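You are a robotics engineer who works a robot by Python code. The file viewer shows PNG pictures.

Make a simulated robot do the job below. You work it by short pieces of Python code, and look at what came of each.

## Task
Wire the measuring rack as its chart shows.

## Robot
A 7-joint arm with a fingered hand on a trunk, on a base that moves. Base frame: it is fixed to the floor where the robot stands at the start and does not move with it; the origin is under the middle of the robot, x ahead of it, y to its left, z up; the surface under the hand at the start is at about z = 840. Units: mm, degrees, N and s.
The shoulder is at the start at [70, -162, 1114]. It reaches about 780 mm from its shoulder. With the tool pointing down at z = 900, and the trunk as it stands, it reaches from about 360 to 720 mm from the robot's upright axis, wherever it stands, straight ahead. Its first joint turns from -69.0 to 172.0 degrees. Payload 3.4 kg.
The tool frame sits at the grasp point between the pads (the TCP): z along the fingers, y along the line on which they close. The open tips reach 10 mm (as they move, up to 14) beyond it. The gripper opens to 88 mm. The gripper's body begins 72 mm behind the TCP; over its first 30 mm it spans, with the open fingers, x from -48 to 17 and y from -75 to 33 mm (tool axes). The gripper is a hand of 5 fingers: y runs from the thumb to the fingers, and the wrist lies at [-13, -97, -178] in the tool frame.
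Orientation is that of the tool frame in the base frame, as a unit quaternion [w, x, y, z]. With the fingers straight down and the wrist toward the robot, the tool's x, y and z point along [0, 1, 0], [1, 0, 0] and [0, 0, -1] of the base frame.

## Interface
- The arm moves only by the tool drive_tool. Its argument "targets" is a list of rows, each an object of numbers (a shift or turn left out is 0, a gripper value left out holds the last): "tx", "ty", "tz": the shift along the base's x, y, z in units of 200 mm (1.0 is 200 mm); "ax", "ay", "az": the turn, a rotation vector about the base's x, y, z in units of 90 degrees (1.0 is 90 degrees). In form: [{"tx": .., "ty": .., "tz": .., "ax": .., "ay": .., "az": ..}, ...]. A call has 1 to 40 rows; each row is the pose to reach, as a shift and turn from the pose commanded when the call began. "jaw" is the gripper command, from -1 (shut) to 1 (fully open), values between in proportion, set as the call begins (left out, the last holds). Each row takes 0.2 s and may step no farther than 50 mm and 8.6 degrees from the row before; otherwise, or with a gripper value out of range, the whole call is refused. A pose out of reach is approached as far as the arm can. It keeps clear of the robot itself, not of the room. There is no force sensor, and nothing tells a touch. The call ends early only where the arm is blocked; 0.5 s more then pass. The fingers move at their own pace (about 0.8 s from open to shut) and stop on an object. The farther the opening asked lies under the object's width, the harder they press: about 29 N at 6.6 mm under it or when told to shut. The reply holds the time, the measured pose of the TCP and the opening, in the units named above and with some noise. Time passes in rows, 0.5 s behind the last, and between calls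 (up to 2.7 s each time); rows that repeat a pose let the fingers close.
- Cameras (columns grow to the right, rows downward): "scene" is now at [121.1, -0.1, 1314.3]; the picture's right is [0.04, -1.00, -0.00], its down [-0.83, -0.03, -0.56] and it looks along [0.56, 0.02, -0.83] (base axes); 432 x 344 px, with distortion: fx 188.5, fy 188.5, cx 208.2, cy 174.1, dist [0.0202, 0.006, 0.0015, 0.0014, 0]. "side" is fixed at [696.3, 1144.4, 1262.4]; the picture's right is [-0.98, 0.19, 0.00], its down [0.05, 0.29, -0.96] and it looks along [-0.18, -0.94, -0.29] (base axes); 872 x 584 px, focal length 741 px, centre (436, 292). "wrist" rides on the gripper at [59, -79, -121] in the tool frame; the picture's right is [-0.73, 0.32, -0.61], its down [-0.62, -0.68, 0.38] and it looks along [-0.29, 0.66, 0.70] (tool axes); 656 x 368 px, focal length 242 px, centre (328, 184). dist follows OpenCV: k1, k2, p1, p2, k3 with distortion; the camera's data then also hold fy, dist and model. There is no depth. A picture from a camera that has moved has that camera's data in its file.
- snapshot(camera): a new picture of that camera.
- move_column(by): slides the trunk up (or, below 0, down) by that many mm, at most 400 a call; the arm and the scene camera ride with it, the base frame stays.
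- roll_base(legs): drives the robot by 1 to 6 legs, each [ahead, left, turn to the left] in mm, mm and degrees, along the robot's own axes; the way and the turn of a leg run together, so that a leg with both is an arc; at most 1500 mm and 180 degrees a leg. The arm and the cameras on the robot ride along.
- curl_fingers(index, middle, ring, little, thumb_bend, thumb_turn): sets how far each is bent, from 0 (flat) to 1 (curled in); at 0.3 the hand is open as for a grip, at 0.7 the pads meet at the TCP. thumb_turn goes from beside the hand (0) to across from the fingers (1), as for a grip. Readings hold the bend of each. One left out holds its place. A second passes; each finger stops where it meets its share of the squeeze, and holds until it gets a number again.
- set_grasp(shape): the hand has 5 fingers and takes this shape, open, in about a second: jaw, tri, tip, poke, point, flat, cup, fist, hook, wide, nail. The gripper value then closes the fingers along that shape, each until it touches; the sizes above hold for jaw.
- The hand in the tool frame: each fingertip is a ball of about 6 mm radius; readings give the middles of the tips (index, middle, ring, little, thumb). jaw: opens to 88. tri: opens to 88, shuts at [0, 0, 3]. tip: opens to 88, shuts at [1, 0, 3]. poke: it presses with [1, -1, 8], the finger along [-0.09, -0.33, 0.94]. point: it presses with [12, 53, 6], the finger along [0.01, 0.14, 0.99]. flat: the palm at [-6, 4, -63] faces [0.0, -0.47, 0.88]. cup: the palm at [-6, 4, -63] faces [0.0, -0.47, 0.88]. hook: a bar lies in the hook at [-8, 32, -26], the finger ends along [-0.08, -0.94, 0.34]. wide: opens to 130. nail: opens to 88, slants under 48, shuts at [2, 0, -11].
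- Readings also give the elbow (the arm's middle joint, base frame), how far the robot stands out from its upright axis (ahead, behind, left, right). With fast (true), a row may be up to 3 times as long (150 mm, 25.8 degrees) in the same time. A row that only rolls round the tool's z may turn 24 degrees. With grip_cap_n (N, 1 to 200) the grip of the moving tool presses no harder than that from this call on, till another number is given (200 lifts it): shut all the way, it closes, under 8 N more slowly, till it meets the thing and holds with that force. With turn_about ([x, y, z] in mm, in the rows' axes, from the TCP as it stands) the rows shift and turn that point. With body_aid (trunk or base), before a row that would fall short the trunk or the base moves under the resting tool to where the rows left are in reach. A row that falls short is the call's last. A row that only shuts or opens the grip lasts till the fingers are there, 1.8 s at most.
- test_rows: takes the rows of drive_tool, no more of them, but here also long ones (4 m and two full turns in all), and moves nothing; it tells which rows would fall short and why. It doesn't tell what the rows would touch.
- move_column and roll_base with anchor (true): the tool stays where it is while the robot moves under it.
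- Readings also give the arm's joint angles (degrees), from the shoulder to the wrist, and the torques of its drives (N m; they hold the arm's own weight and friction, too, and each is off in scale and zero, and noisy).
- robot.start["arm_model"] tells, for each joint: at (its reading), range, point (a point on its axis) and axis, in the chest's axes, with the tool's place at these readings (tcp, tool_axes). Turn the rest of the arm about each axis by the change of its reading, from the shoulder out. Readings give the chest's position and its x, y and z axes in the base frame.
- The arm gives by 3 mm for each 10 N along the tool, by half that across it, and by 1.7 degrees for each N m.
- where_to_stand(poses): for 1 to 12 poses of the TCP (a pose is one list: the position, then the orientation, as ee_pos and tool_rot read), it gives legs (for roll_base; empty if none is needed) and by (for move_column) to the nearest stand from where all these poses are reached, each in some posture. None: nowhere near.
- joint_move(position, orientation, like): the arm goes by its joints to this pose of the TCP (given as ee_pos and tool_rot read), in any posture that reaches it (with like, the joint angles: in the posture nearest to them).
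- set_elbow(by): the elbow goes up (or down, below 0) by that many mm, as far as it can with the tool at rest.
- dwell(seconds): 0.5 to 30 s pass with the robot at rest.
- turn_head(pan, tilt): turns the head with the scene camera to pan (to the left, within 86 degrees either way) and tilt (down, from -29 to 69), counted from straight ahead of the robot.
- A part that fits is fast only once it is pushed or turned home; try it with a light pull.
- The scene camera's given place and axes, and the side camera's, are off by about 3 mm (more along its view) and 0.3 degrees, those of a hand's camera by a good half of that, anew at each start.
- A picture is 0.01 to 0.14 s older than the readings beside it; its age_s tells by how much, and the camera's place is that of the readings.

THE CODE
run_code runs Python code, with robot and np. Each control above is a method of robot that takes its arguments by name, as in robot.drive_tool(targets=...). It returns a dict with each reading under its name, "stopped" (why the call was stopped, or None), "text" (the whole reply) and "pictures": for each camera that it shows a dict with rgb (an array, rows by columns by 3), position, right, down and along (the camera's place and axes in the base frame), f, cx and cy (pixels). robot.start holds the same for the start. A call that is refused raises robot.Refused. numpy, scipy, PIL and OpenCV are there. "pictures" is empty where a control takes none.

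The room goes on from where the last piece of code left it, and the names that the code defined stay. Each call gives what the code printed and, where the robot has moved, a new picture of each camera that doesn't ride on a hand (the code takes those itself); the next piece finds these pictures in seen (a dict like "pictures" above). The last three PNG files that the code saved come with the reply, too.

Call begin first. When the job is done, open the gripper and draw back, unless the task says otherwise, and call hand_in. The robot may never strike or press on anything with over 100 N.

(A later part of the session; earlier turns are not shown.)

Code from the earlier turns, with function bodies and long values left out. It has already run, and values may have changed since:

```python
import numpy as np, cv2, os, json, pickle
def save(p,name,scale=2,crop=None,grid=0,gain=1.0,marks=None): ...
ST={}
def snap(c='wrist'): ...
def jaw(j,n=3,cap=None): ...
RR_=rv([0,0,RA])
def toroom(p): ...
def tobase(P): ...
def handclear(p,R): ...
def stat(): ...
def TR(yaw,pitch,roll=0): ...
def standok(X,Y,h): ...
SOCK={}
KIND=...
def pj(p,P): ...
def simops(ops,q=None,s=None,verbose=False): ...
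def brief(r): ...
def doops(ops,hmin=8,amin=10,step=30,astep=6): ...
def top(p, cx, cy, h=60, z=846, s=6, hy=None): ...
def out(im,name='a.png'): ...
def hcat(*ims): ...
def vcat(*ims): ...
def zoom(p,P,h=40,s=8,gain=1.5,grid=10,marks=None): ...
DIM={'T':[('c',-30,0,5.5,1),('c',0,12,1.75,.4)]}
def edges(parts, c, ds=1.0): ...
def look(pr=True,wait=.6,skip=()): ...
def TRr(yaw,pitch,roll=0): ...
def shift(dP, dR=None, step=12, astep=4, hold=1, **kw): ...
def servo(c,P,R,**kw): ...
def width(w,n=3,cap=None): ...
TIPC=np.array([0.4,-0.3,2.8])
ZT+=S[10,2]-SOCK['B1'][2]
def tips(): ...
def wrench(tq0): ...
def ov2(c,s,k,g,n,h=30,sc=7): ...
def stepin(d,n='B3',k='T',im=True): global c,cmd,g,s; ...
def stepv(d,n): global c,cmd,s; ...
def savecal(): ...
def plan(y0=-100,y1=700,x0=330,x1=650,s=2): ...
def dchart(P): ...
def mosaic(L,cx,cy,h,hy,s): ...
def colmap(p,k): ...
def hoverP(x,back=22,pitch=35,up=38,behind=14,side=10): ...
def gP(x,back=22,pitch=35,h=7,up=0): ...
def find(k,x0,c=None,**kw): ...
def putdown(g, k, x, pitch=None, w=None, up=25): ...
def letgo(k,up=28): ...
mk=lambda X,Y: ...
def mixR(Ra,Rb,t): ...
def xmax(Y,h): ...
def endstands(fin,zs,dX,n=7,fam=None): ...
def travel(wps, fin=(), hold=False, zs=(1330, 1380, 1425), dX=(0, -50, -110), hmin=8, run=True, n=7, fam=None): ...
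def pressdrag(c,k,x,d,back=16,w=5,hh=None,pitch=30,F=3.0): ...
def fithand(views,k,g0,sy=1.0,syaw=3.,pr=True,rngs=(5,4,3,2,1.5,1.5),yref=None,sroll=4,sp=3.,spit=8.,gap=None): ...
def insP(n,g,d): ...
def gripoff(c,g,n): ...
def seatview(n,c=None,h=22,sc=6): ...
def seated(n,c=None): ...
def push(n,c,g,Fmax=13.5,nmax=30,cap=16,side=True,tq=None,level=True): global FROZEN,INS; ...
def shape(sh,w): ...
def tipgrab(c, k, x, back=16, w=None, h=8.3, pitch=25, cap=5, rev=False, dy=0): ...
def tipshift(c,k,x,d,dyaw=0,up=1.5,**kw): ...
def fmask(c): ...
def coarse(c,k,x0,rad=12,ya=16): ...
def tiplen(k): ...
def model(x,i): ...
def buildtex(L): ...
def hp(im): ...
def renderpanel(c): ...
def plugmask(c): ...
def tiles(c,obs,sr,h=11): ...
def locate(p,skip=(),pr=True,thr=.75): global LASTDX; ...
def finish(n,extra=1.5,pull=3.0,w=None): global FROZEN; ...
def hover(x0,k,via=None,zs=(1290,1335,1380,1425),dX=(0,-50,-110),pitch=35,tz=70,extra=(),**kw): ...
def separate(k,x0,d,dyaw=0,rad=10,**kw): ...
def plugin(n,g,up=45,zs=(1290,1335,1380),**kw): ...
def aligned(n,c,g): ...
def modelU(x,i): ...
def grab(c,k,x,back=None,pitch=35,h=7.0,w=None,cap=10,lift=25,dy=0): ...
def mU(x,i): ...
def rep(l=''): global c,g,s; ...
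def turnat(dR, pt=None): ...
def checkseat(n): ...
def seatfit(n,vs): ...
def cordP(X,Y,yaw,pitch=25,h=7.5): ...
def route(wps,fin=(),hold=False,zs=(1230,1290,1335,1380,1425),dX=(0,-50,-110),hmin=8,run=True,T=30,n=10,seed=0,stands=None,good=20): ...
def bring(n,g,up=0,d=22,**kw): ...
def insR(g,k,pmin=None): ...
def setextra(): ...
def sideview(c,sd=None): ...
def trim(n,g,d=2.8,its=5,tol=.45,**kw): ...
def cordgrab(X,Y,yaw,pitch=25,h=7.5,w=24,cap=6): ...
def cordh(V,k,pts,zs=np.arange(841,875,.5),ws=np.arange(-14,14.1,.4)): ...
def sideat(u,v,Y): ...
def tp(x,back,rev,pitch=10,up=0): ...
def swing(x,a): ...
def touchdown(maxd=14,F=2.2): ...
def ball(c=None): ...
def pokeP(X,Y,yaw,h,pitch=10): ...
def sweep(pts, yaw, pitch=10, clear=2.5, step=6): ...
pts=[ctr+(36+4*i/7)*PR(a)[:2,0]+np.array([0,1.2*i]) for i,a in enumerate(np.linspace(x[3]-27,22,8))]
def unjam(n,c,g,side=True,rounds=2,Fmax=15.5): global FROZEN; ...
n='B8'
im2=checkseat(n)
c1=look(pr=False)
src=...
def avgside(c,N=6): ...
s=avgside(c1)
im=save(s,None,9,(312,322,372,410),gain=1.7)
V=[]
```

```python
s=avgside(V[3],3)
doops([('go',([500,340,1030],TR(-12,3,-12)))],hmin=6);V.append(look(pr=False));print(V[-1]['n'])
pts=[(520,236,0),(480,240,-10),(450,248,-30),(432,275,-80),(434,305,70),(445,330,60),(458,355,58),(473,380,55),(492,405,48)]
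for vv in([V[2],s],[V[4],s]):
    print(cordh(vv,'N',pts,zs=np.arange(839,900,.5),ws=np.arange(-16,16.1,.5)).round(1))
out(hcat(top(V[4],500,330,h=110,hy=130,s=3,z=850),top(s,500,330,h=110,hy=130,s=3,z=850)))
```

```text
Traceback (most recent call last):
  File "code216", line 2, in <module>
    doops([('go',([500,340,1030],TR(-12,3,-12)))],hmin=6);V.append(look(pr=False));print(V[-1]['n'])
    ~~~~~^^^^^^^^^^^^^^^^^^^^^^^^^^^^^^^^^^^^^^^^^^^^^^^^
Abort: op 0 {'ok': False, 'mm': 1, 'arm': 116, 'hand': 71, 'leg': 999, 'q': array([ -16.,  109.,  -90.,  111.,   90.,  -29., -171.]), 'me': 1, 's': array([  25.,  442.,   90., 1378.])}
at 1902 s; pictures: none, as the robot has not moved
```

```python
pts=[(520,236,0),(480,240,-10),(450,248,-30),(432,275,-80),(434,305,70),(445,330,60),(458,355,58),(473,380,55),(492,405,48)]
for vv in([V[2],s],[V[3],s]):
    print(cordh(vv,'N',pts,zs=np.arange(839,900,.5),ws=np.arange(-16,16.1,.5)).round(1))
out(hcat(top(V[2],500,330,h=110,hy=110,s=3,z=850),top(V[3],500,330,h=110,hy=110,s=3,z=850),top(s,500,330,h=110,hy=110,s=3,z=850)))
```

```text
[[520.  238.7 841.2   0.3]
 [480.1 240.3 841.    0.2]
 [449.1 246.4 841.    0.2]
 [425.3 273.8 841.    0.3]
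 [434.4 304.8 841.6   0.4]
 [458.4 322.2 879.7   0. ]
 [  nan   nan   nan   0. ]
 [  nan   nan   nan   0. ]
 [  nan   nan   nan   0. ]]
[[520.  238.6 841.2   0.1]
 [480.  239.9 840.7   0.1]
 [448.6 245.6 840.8   0. ]
 [447.7 277.8 854.8   0. ]
 [434.9 304.7 840.3   0.2]
 [449.  327.7 842.8   0.3]
 [463.2 351.8 844.6   0.3]
 [479.  375.8 849.9   0.4]
 [498.8 398.8 857.2   0.5]]
at 1902 s; pictures: a.png
```

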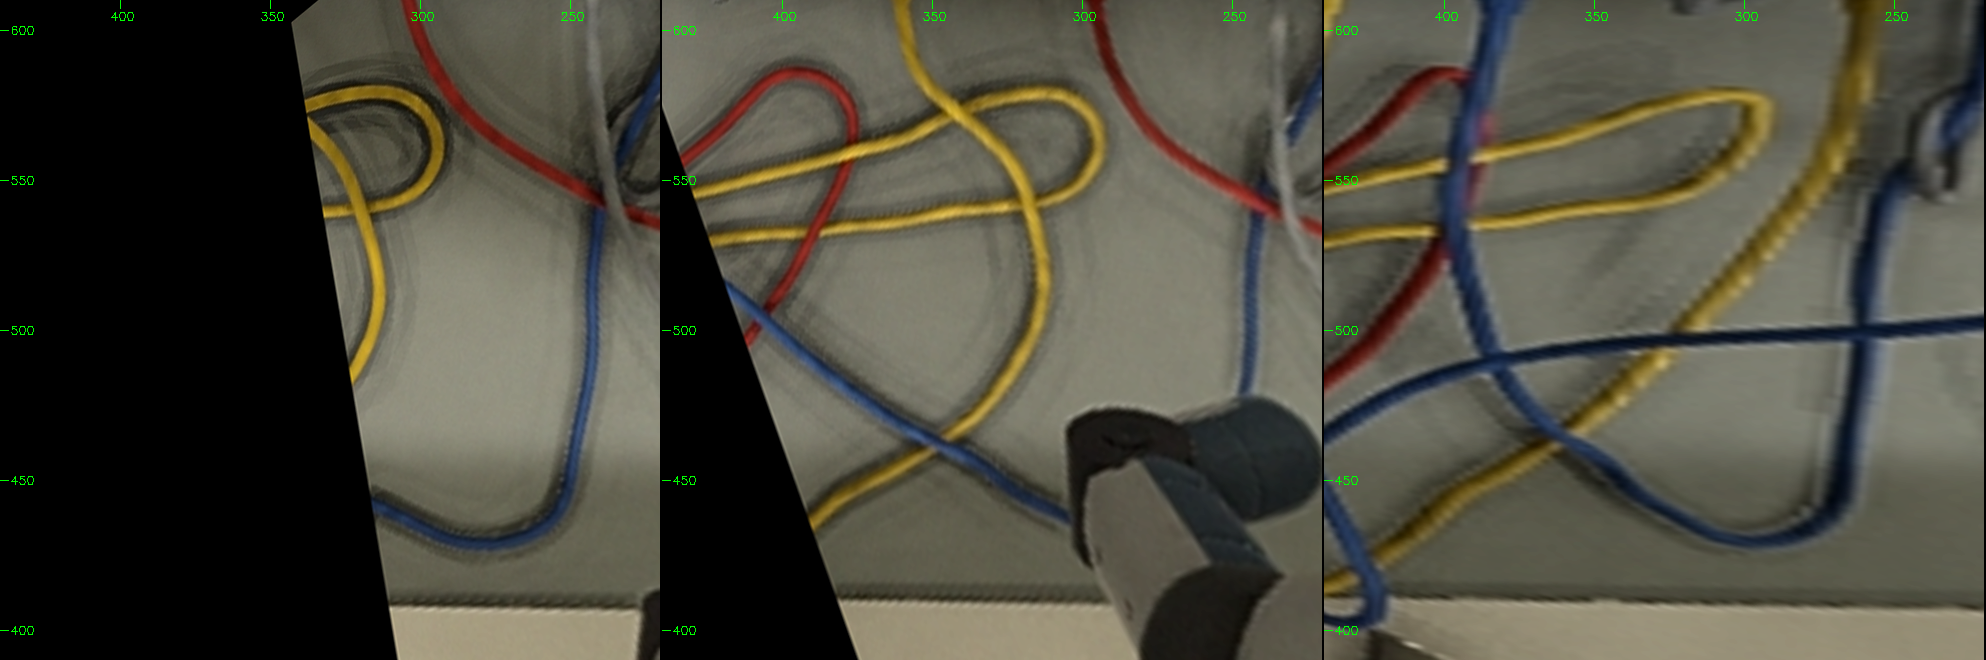

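```python
fin=[cordP(488,240,-3,10,7),cordP(488,245,-3,10,80),([500,290,1080],TR(0,15)),([520,330,1200],TR(0,25))];fin=[(np.array(P,float),R) for P,R in fin]
print(handclear(tobase(fin[0][0]),fin[0][1]))
ops=route([cordP(488,240,-3,10,150),cordP(488,240,-3,10,60)],fin,zs=(1335,1380,1423),T=25);shape('tip',14);c=look(pr=False);print(c['n'])
H=cordh([c,avgside(c,2)],'N',[(500,240,0),(488,240,0),(476,241,-5)],zs=np.arange(839,850,.5),ws=np.arange(-8,8.1,.4));print(H.round(1))
out(save(c,None,3,(130,100,430,368),gain=1.8));stat()
```

```text
{'chart': 42.3, 'rack': 93.0, 'table': 27.6, 'back': 279.3, 'right': 640.9}
route 85 12.8 ['anchor', 'go', 'base', 'anchor', 'go', 'go'] [   5.  510.   90. 1378.] mm 7 8 arm 34 17 hand 46 ex 69 q [ -10.  130. -125.  126.  -16.  -22.  -80.]
38
[[500.  240.3 843.8   0.5]
 [488.  239.3 840.8   0.2]
 [476.  241.5 841.1   0.2]]
t 1916.0 P [487.1 238.5 902.4] ypr [-2.9 10.   0.2] q [ -18.   70. -120.   78.  -29.  -16.  -42.] elb [ 445.  530. 1259.] w 13.6 stand [   5.  513.   90. 1377.] clr ('chart', 31.1)
at 1916 s; pictures: scene, side, a.png
```

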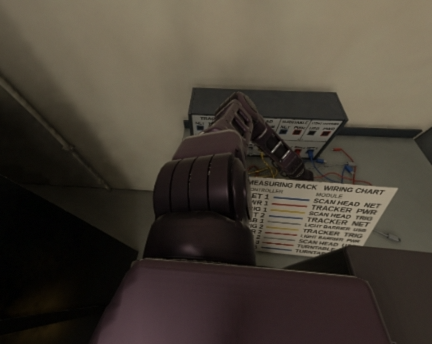

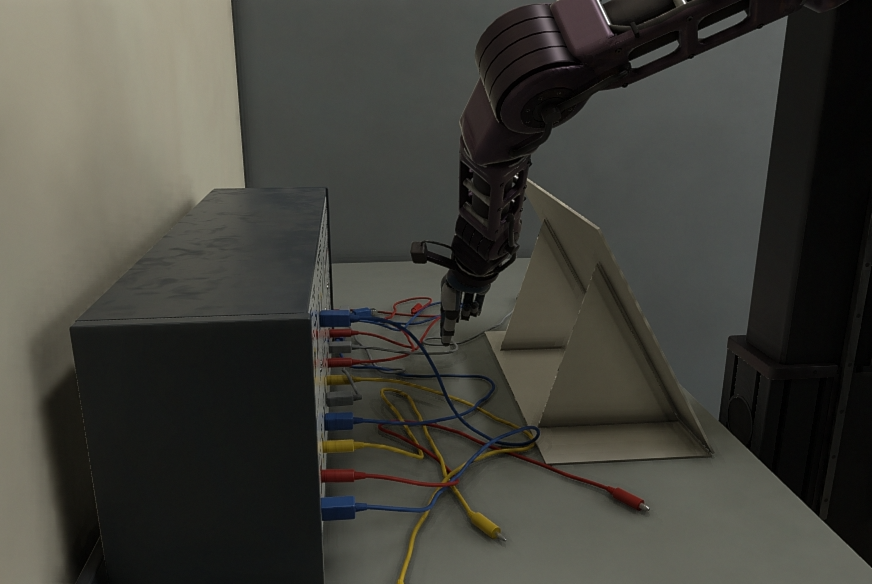

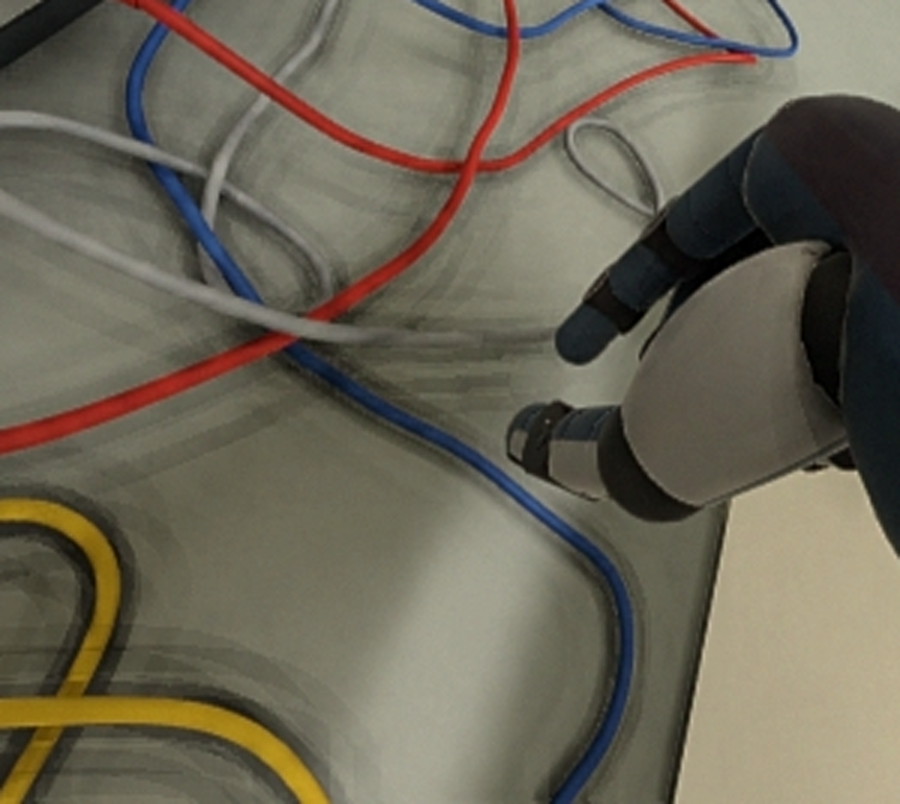

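```python
P,R=cordP(488,239.8,-3,10,14);servo(c,P,RR_.T@R,step=8);c=look(pr=False);servo(c,P-[0,0,3.5],RR_.T@R);c=look(pr=False);print((P-c['P']).round(1),c['n'])
f=touchdown(9,F=1.6);shift([0,0,.5+.4*f]);c0=look(pr=False);print(f,(c0['P']+c0['R']@TIPC-[0,0,ZT]).round(1));tq=np.array(ST['joint torques'])
jaw(-1,8,cap=4);print(tips(),wrench(tq).round(1));shift([0,0,3],step=1.5);shift([0,0,17],step=5);c=look(pr=False);print(tips())
out(hcat(zoom(c0,[488,240,842],55,6,gain=1.8),zoom(c,c['P'],55,6,gain=1.8),zoom(sideview(c),[488,240,855],40,8,gain=1.6)));stat()
```

```text
[-0.9  0.2  3.8] 0
2.767447475312557 [488.6 240.   10.6]
(0.0, [1.7, 3.7, 2.4], [0.0, -5.5, 2.9]) [-0.5  1.   0.7]
(0.0, [1.7, 3.7, 2.4], [0.0, -5.5, 2.9])
t 1926.0 P [488.7 238.4 873.2] ypr [-2.9 10.   0.2] q [ -19.   65. -118.   70.  -29.  -12.  -41.] elb [ 433.  519. 1234.] w 0.0 stand [   4.  513.   90. 1377.] clr ('chart', 26.2)
at 1926 s; pictures: scene, side, a.png
```

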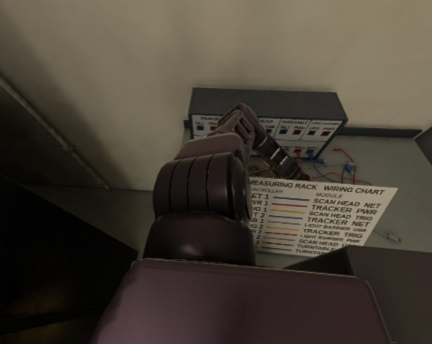

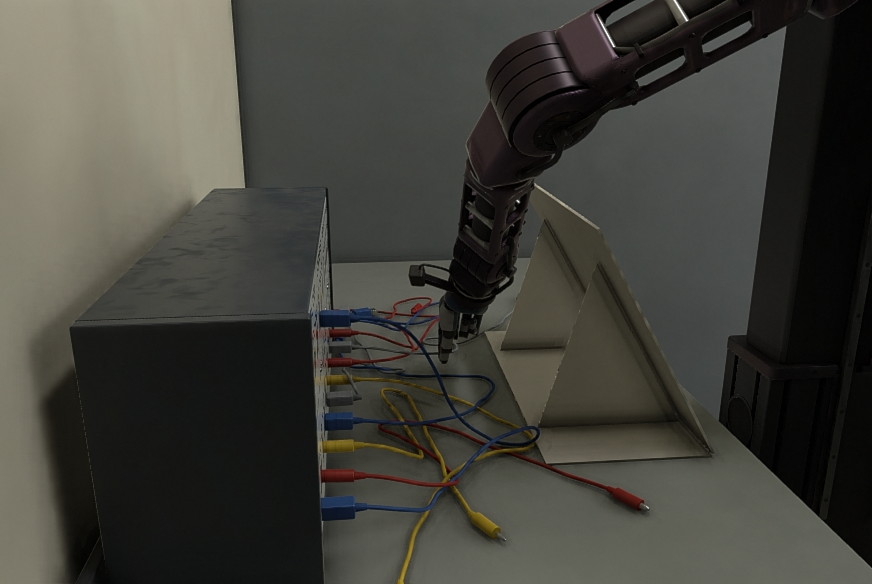

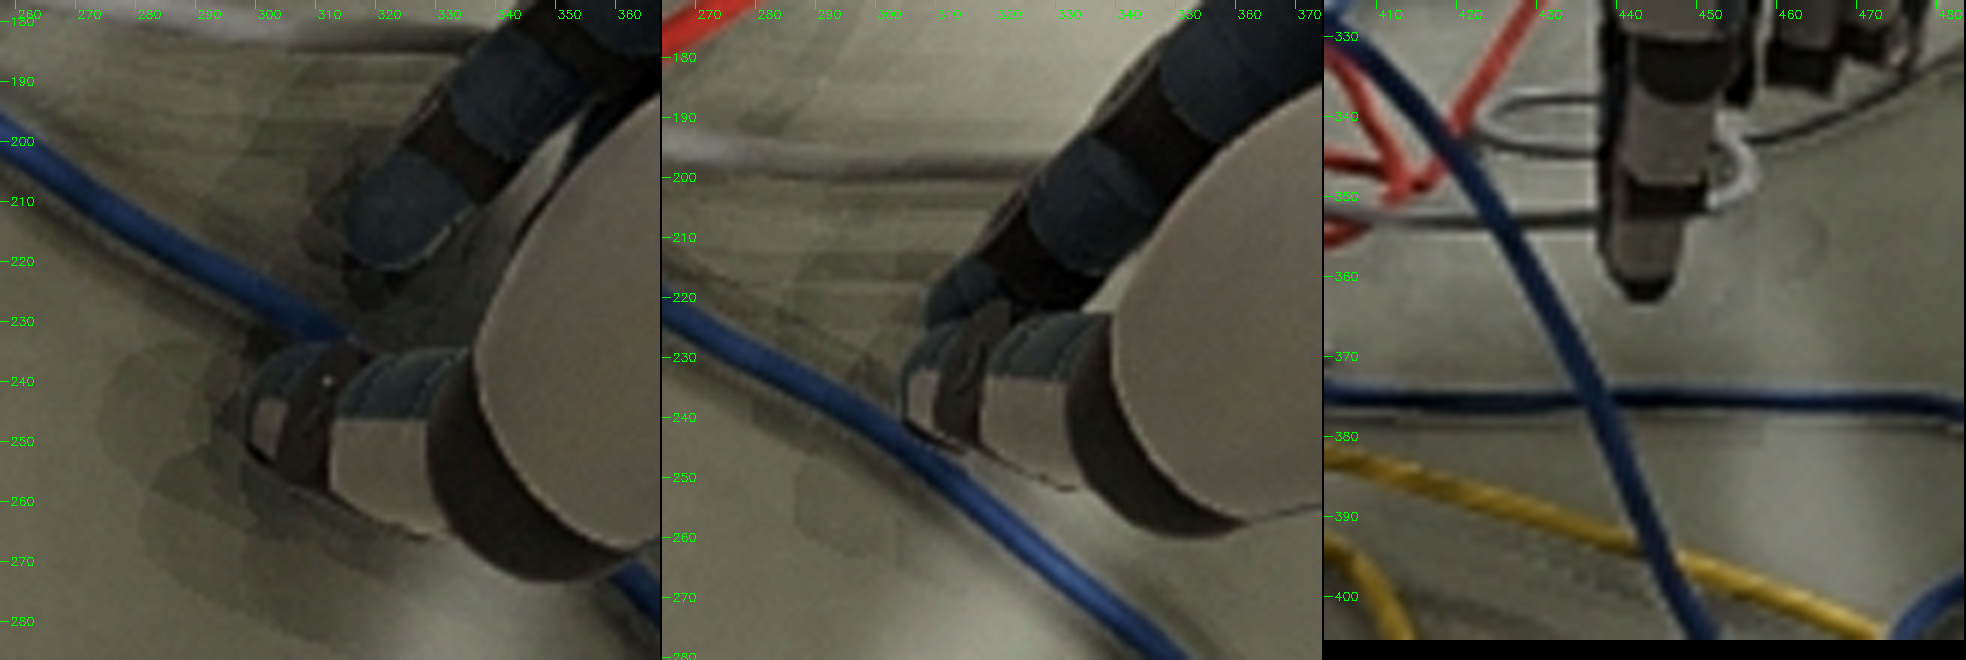

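```python
width(13,5,cap=200);c=look(pr=False);P,R=cordP(488,239.8,-3,10,12);Rr=RR_.T@R;servo(c,P,Rr,step=6);c=look(pr=False);tq=np.array(ST['joint torques'])
for i in range(6):
    shift([0,0,-1.2]);c0=look(pr=False,wait=.5);f=wrench(tq);h=(c0['P']+c0['R']@TIPC)[2]-ZT;print(round(h,1),f.round(1))
    if f[2]<-3.5 or h<6.3: break
jaw(-1,8,cap=3);print(tips(),wrench(tq).round(1));shift([0,0,3],step=1.5);shift([0,0,17],step=5);c=look(pr=False);print(tips())
out(hcat(zoom(c0,[488,240,842],55,6,gain=1.8),zoom(c,c['P'],55,6,gain=1.8),zoom(sideview(c),[488,240,855],40,8,gain=1.6)));stat()
```

```text
11.7 [ 0.8 -1.1 -1.9]
10.4 [ 0.4 -0.3 -0.6]
7.9 [ 0.5 -0.9 -1.2]
7.6 [-0.3  1.  -0.4]
7.5 [ 0.1 -1.  -4.3]
(0.1, [1.7, 1.6, 3.5], [0.2, -3.4, 3.9]) [ 1.  -3.5 -7.9]
(0.1, [1.1, 2.7, 2.5], [-0.5, -4.0, 3.3])
t 1940.8 P [485.8 240.9 867.7] ypr [-3.  10.1  0.1] q [ -18.   64. -120.   70.  -27.  -12.  -42.] elb [ 429.  521. 1230.] w 0.1 stand [   6.  513.   90. 1376.] clr ('chart', 24.6)
at 1941 s; pictures: scene, side, a.png
```

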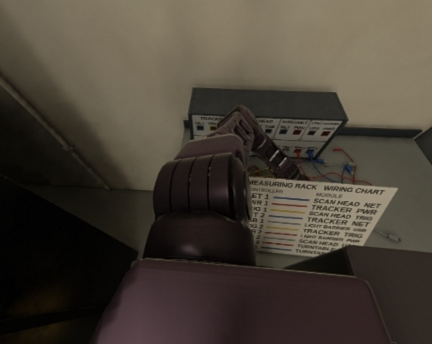

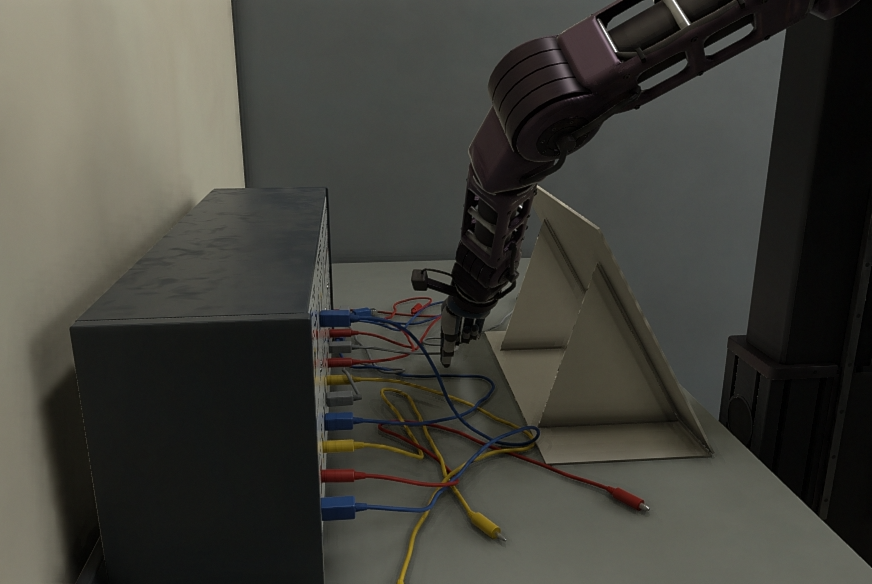

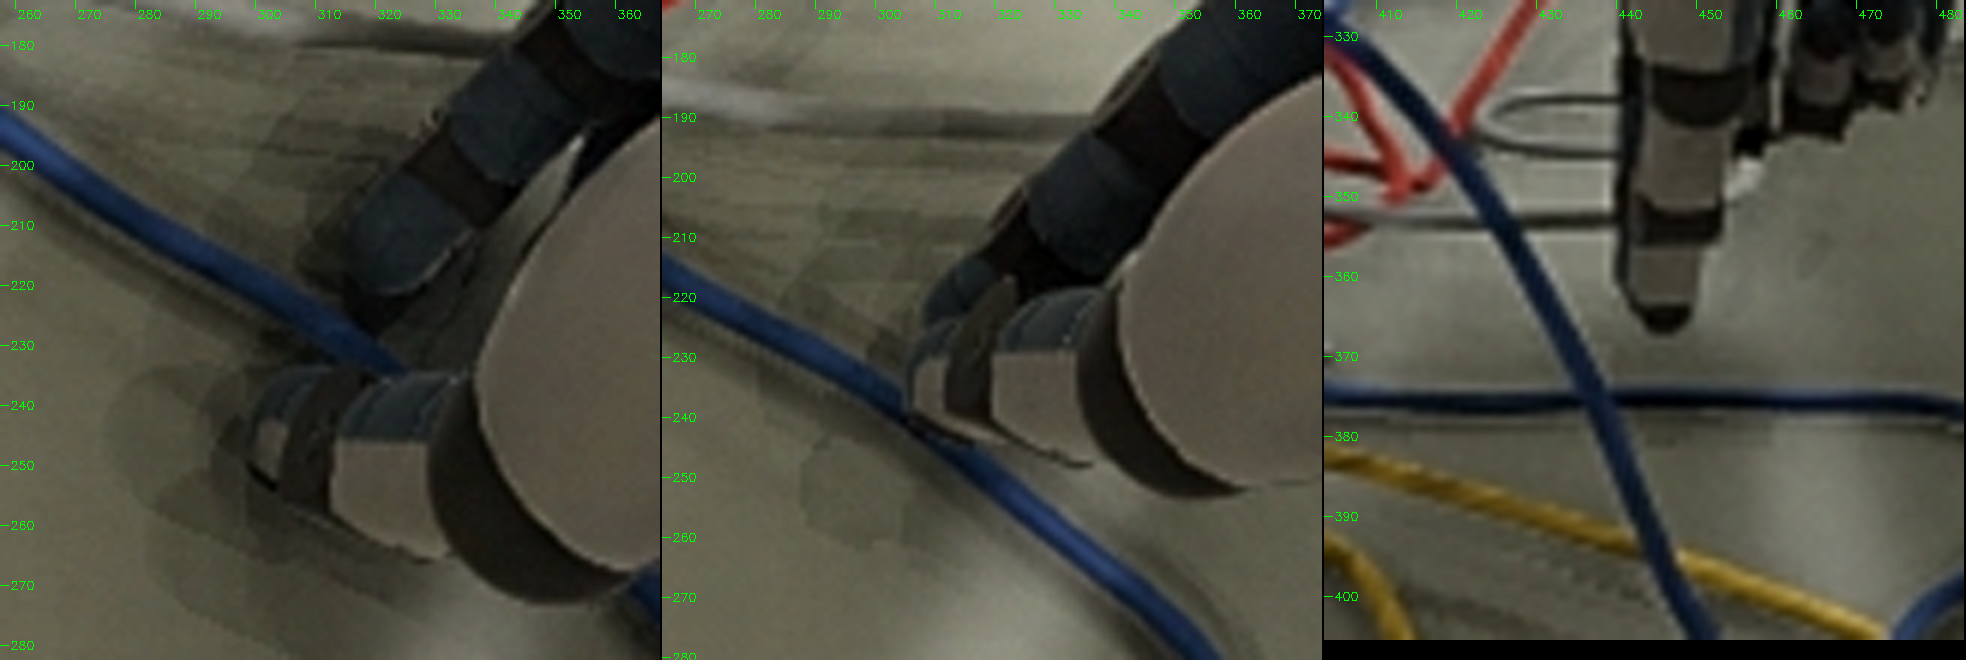

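```python
width(24,4,cap=200)
def cp(X,Y,z,yaw,pitch=0,roll=0):
    R=TRr(yaw,pitch,roll);return np.array([X,Y,z])-R@TIPC,RR_@R
c=look(pr=False);s=avgside(c,3)
print(cordh([V[3],s],'N',[(490,389,50),(499,399,48),(508,409,45)],zs=np.arange(845,880,.5),ws=np.arange(-8,8.1,.4)).round(1))
fin=[cp(499,399,847.5,48,-5),cp(495,385,872,50,-5),cp(490,300,872,55,-5),cp(490,255,872,55,-5),cp(500,290,1000,55,0),cp(520,330,1100,50,10),cp(520,330,1220,45,20)]
for P,R in fin: print(handclear(tobase(P),R)['chart'],end=' ')
ops=route([cp(495,370,960,40,0),cp(499,399,900,48,-5)],fin,zs=(1335,1380,1423),T=30,run=False,hmin=3)
```

```text
[[489.8 389.2 852.8   0.6]
 [499.1 398.9 857.6   0.5]
 [508.3 408.7 859.6   0.4]]
52.3 50.1 65.6 67.0 35.9 103.0 178.2 Traceback (most recent call last):
  File "code221", line 8, in <module>
    ops=route([cp(495,370,960,40,0),cp(499,399,900,48,-5)],fin,zs=(1335,1380,1423),T=30,run=False,hmin=3)
Abort: no route
at 1945 s; pictures: scene, side
```

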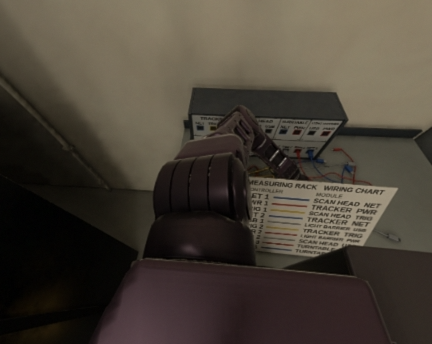

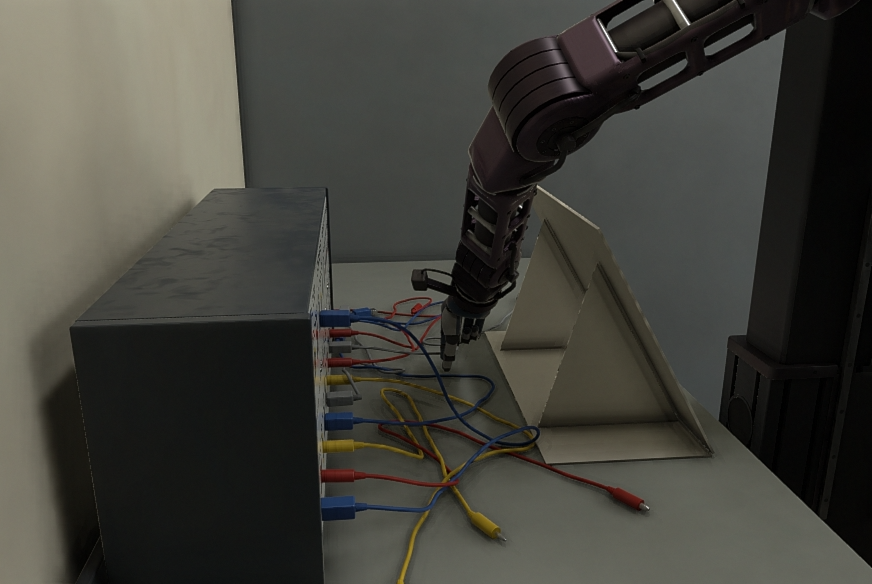

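```python
def seq(yaw,pit,roll): return [cp(499,399,847.5,yaw,pit,roll),cp(495,385,872,yaw,pit,roll),cp(490,300,872,yaw+5,pit,roll),cp(490,255,872,yaw+5,pit,roll),cp(505,290,1000,yaw+5,pit+5),cp(530,330,1100,yaw,10),cp(530,330,1220,yaw,20)]
for yaw,pit,roll in((48,-5,0),(48,-15,0),(40,-10,10),(40,-10,-10),(30,-5,0)):
  for st in((25,440,1378),(25,370,1378),(25,300,1378),(25,400,1420)):
    ops=[('go',cp(490,300,950,20,0)),('anchor',*st[:2]),('acol',st[2]),('go',cp(495,370,950,yaw,pit,roll),cp(499,399,900,yaw,pit,roll))];r=simops(ops)
    r2=simops([('go',*seq(yaw,pit,roll))],q=r['q'],s=r['s'])
    print(yaw,pit,roll,st,[r[k] for k in('ok','mm','arm','hand')],[r2[k] for k in('ok','mm','arm','hand')],r2['q'])
```

```text
48 -5 0 (25, 440, 1378) [True, 1, 14, 27] [True, 1, 5, 12] [   8.  146. -135.  133.  -46.  -37. -113.]
48 -5 0 (25, 370, 1378) [False, 1, 14, 40] [True, 1, 5, 12] [  -6.  146. -118.  141.  -33.  -39. -113.]
48 -5 0 (25, 300, 1378) [False, 1, 14, 40] [False, 1, 14, 48] [ -65.   96.  -17.  113.   43.  -54. -171.]
48 -5 0 (25, 400, 1420) [True, 1, 14, 27] [True, 4, 5, 12] [  14.  143. -127.  138.  -22.  -41. -134.]
48 -15 0 (25, 440, 1378) [False, 1, 31, 39] [False, 1, 37, 21] [  45.   85. -146.  104.   38.  -42. -171.]
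48 -15 0 (25, 370, 1378) [False, 1, 31, 48] [False, 1, 24, 47] [ -65.   99.  -30.  113.   42.  -44. -171.]
48 -15 0 (25, 300, 1378) [False, 1, 31, 48] [False, 1, 25, 47] [ -65.  104.  -23.  114.   54.  -46. -171.]
48 -15 0 (25, 400, 1420) [False, 1, 31, 48] [False, 1, 37, 10] [  42.   70. -146.   89.   52.  -34. -171.]
40 -10 10 (25, 440, 1378) [True, 1, 31, 20] [True, 3, 37, -3] [   3.  144. -131.  135.  -38.  -36. -110.]
40 -10 10 (25, 370, 1378) [False, 1, 31, 28] [False, 1, 47, 25] [ -65.   91.  -26.  104.   41.  -34. -171.]
40 -10 10 (25, 300, 1378) [False, 1, 31, 47] [False, 1, 44, 41] [ -65.  102.  -23.  108.   51.  -34. -171.]
40 -10 10 (25, 400, 1420) [False, 1, 31, 48] [True, 1, 37, -3] [   7.  140. -122.  139.  -15.  -41. -128.]
40 -10 -10 (25, 440, 1378) [True, 1, 15, 10] [True, 1, 13, 3] [   5.  146. -131.  135.  -35.  -34. -113.]
40 -10 -10 (25, 370, 1378) [False, 1, 14, 42] [False, 1, 10, 45] [ -65.   92.  -20.  113.   49.  -62. -171.]
40 -10 -10 (25, 300, 1378) [False, 1, 22, 45] [False, 1, 14, 43] [ -65.   96.  -14.  112.   58.  -62. -171.]
40 -10 -10 (25, 400, 1420) [True, 1, 15, 10] [False, 1, 23, 8] [  39.   57. -146.   78.   70.  -39. -171.]
30 -5 0 (25, 440, 1378) [True, 1, 31, 15] [True, 1, 26, -12] [   2.  146. -125.  136.  -19.  -29. -117.]
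30 -5 0 (25, 370, 1378) [False, 1, 31, 32] [True, 1, 26, -12] [ -18.  146. -107.  142.  -16.  -30. -103.]
30 -5 0 (25, 300, 1378) [False, 1, 31, 43] [False, 1, 29, 39] [ -65.   94.  -12.  108.   59.  -54. -171.]
30 -5 0 (25, 400, 1420) [True, 1, 31, 15] [True, 4, 26, -12] [  13.  143. -117.  140.   10.  -39. -144.]
at 1945 s; pictures: none, as the robot has not moved
```

```python
shift([0,0,60],step=10)
fin=seq(45,-10,3)[:-1]
S_=[(X,Y,z) for X in(5,-40,-80) for Y in(400,460,520) for z in(1290,1335,1380) if standok(X,Y,90)]
ops=route([cp(495,370,950,45,-10,3),cp(499,399,900,45,-10,3)],fin,stands=S_,T=60,run=False,hmin=3,good=24);r=simops(ops,verbose=True);print(brief(simops([('go',*fin)],q=r['q'],s=r['s'],verbose=True)))
```

```text
route 55 13.4 ['go', 'base', 'go', 'acol', 'go'] [   5.  460.   90. 1290.] mm 19 9 arm 36 22 hand 18 ex 49 q [ -52.  116. -110.  126.  -53.  -61.  -72.]
   go True [498. 245. 991.] [ -40.   80. -109.   80.  -91.  -33.  -11.] 26 47 57
   base True [497. 192. 991.] [ -40.   80. -109.   80.  -91.  -33.  -11.] 26 47 57
   go True [495. 370. 953.] [ -33.   96.  -78.  109.   20.  -31. -153.] 19 38 54
   acol True [495. 370. 953.] [ -30.  111.  -89.  121.    5.  -27. -138.] 19 38 54
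   go True [499. 399. 903.] [ -39.  105.  -71.  115.   22.  -29. -152.] 19 36 18
   go True [ 530.  329. 1103.] [ -52.  116. -110.  126.  -53.  -61.  -72.] 9 22 -6
{'ok': True, 'mm': 9, 'arm': 22, 'hand': -6, 'leg': 999, 'q': array([ -52.,  116., -110.,  126.,  -53.,  -61.,  -72.]), 'me': 14, 's': array([   5.,  460.,   90., 1290.])}
at 1947 s; pictures: scene, side
```

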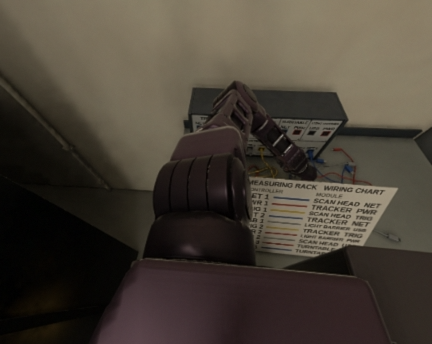

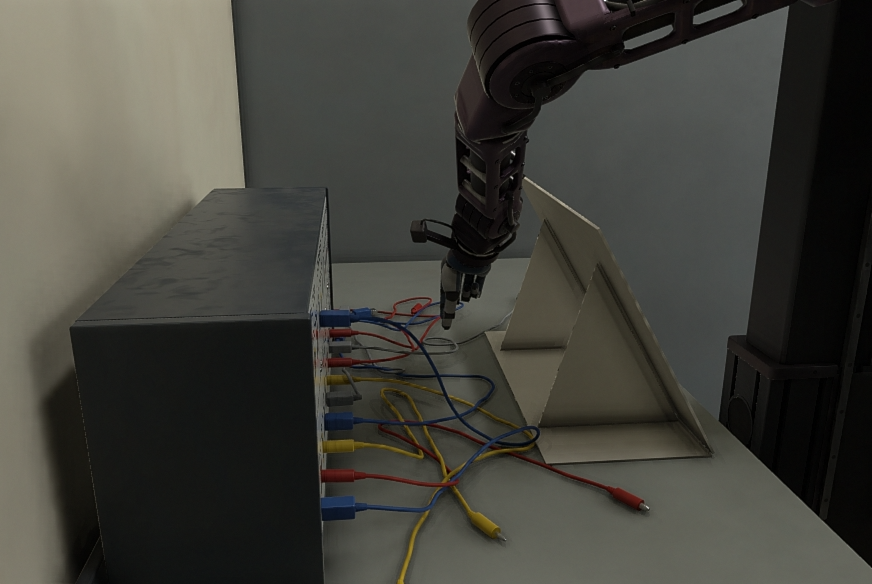

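```python
doops(ops,hmin=0);c=look(pr=False);s=avgside(c,2);print(c['n'],cordh([c,s],'N',[(499,399,48)],zs=np.arange(845,880,.5),ws=np.arange(-8,8.1,.4)).round(1))
P,R=cp(499,399,848,45,-10,3);Rr=RR_.T@R;tq=np.array(ST['joint torques']);servo(c,P+[0,0,14],Rr,step=8);c=look(pr=False);print(wrench(tq).round(1));servo(c,P,Rr,step=6);c0=look(pr=False);print((P-c0['P']).round(1),wrench(tq).round(1))
out(hcat(zoom(c0,[499,399,855],60,6,gain=1.8),zoom(sideview(c0),[499,399,860],50,7,gain=1.6)));stat()
```

```text
73 [[496.8 401.  858.8   0.5]]
[-0.2 -0.3  0.5]
[-0.  -0.7 -0.5] [-0.3 -0.9 -3.3]
t 1959.7 P [499.7 398.4 852.2] ypr [ 45.  -10.3   3.2] q [ -41.   96.  -64.  107.   32.  -32. -164.] elb [ 476.  543. 1288.] w 23.2 stand [   4.  460.   90. 1292.] clr ('chart', 41.2)
at 1960 s; pictures: scene, side, a.png
```

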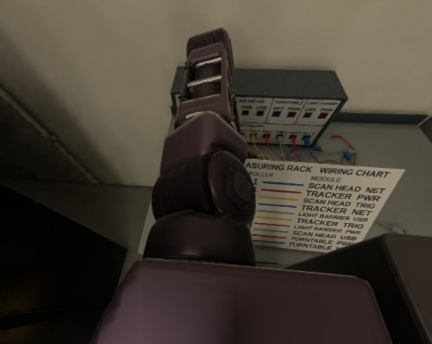

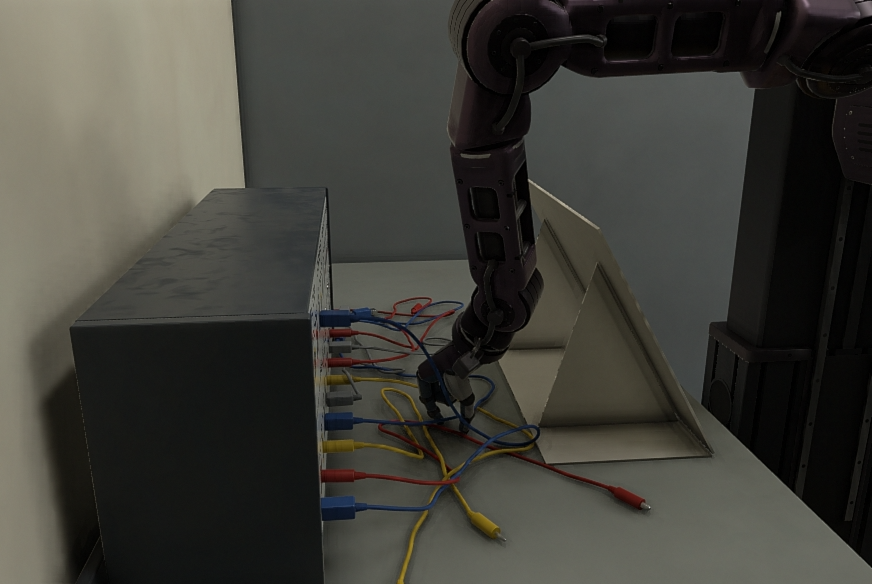

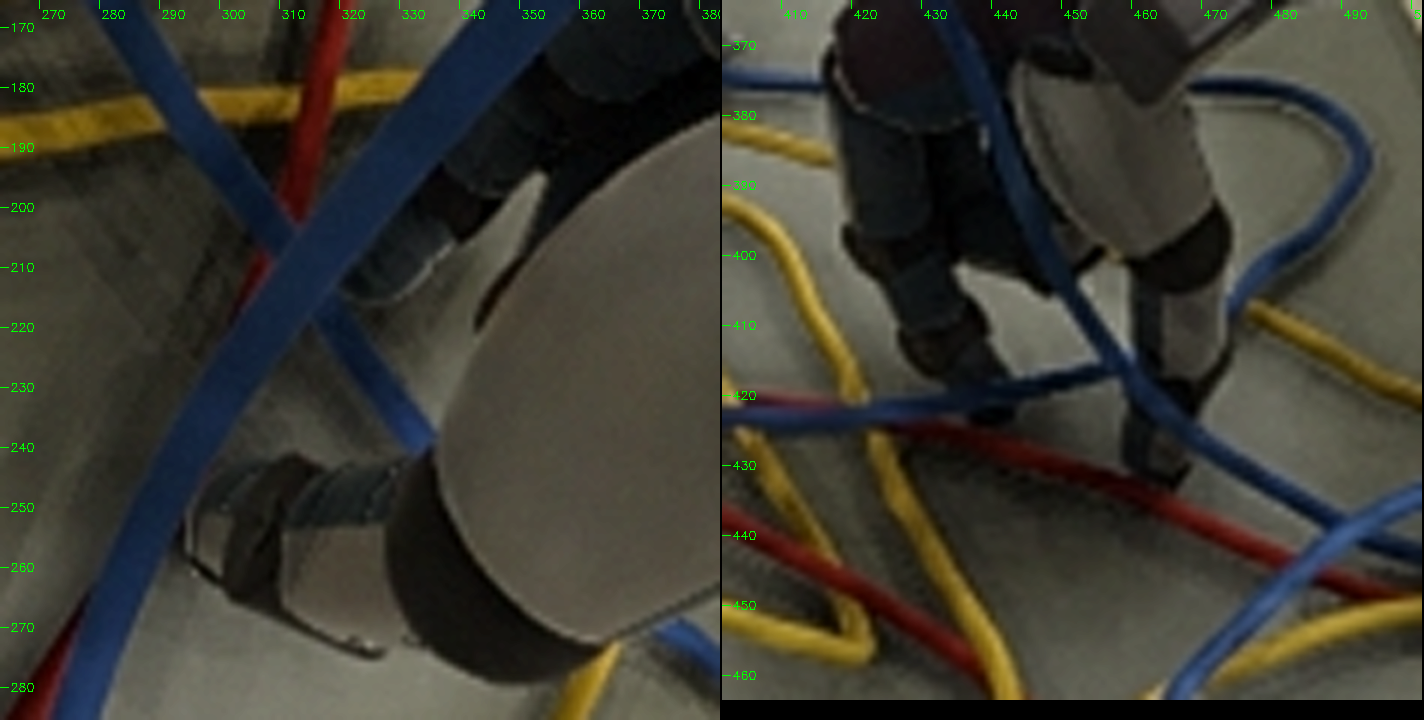

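```python
import inspect
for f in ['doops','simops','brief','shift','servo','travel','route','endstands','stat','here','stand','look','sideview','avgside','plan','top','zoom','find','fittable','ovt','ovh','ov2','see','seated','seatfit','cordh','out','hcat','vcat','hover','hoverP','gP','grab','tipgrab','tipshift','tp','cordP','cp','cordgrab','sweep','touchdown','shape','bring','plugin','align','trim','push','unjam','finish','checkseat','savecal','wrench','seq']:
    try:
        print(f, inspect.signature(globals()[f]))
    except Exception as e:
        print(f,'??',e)
stat()
```

```text
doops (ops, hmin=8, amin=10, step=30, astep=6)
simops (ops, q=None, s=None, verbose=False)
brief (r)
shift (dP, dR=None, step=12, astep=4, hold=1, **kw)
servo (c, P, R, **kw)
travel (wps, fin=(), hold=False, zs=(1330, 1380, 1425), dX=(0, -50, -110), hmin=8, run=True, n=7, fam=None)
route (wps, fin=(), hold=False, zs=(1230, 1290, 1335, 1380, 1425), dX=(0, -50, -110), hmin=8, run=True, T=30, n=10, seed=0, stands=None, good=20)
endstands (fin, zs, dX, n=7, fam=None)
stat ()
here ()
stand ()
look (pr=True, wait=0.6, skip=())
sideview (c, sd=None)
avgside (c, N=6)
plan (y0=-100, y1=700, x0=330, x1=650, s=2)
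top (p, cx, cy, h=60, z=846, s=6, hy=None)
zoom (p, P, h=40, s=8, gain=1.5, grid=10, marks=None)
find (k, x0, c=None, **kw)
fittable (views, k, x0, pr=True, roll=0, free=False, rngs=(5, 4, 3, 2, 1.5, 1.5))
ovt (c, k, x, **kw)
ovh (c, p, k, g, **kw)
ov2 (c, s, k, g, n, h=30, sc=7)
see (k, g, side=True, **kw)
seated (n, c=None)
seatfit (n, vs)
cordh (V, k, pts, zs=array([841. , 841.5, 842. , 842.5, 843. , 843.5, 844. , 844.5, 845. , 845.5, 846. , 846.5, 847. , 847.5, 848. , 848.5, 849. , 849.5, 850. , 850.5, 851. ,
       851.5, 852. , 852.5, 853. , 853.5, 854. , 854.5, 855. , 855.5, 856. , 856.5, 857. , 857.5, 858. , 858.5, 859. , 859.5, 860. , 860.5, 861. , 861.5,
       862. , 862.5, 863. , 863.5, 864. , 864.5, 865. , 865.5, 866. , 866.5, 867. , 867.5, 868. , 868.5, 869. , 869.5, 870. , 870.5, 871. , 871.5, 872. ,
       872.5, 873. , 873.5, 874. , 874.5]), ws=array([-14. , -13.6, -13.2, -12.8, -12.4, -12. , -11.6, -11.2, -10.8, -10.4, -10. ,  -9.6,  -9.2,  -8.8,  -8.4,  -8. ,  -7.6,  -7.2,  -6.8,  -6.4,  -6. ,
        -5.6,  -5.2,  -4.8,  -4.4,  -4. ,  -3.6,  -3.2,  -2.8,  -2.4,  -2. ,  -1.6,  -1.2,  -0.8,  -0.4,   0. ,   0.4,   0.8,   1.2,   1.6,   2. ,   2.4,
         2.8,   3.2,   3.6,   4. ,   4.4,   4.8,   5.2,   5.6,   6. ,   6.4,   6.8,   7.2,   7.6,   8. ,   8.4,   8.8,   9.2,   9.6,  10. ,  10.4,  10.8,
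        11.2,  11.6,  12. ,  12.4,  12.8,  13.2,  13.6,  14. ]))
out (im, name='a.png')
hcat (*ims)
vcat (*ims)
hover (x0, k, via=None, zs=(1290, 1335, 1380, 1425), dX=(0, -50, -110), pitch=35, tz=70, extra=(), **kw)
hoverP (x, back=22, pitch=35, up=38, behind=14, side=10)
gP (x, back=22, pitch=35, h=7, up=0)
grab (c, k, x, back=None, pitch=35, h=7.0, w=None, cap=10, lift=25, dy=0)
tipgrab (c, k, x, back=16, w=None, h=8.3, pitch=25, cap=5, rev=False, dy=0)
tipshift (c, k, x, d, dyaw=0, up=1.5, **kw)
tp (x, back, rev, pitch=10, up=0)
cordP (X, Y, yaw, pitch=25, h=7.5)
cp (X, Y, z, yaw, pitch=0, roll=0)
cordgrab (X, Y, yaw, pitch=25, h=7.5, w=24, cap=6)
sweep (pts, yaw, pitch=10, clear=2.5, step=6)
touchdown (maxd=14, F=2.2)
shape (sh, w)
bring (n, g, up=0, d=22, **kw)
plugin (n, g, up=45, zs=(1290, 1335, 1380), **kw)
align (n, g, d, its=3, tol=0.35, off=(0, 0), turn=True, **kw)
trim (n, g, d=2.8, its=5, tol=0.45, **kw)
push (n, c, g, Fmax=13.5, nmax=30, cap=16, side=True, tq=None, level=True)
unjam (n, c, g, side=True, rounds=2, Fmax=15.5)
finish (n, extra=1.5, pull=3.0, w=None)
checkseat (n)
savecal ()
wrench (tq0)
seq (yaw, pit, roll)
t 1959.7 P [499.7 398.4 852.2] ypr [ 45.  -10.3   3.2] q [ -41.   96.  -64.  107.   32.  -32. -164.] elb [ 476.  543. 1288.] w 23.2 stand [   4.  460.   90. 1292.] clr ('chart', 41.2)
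at 1960 s; pictures: none, as the robot has not moved
```

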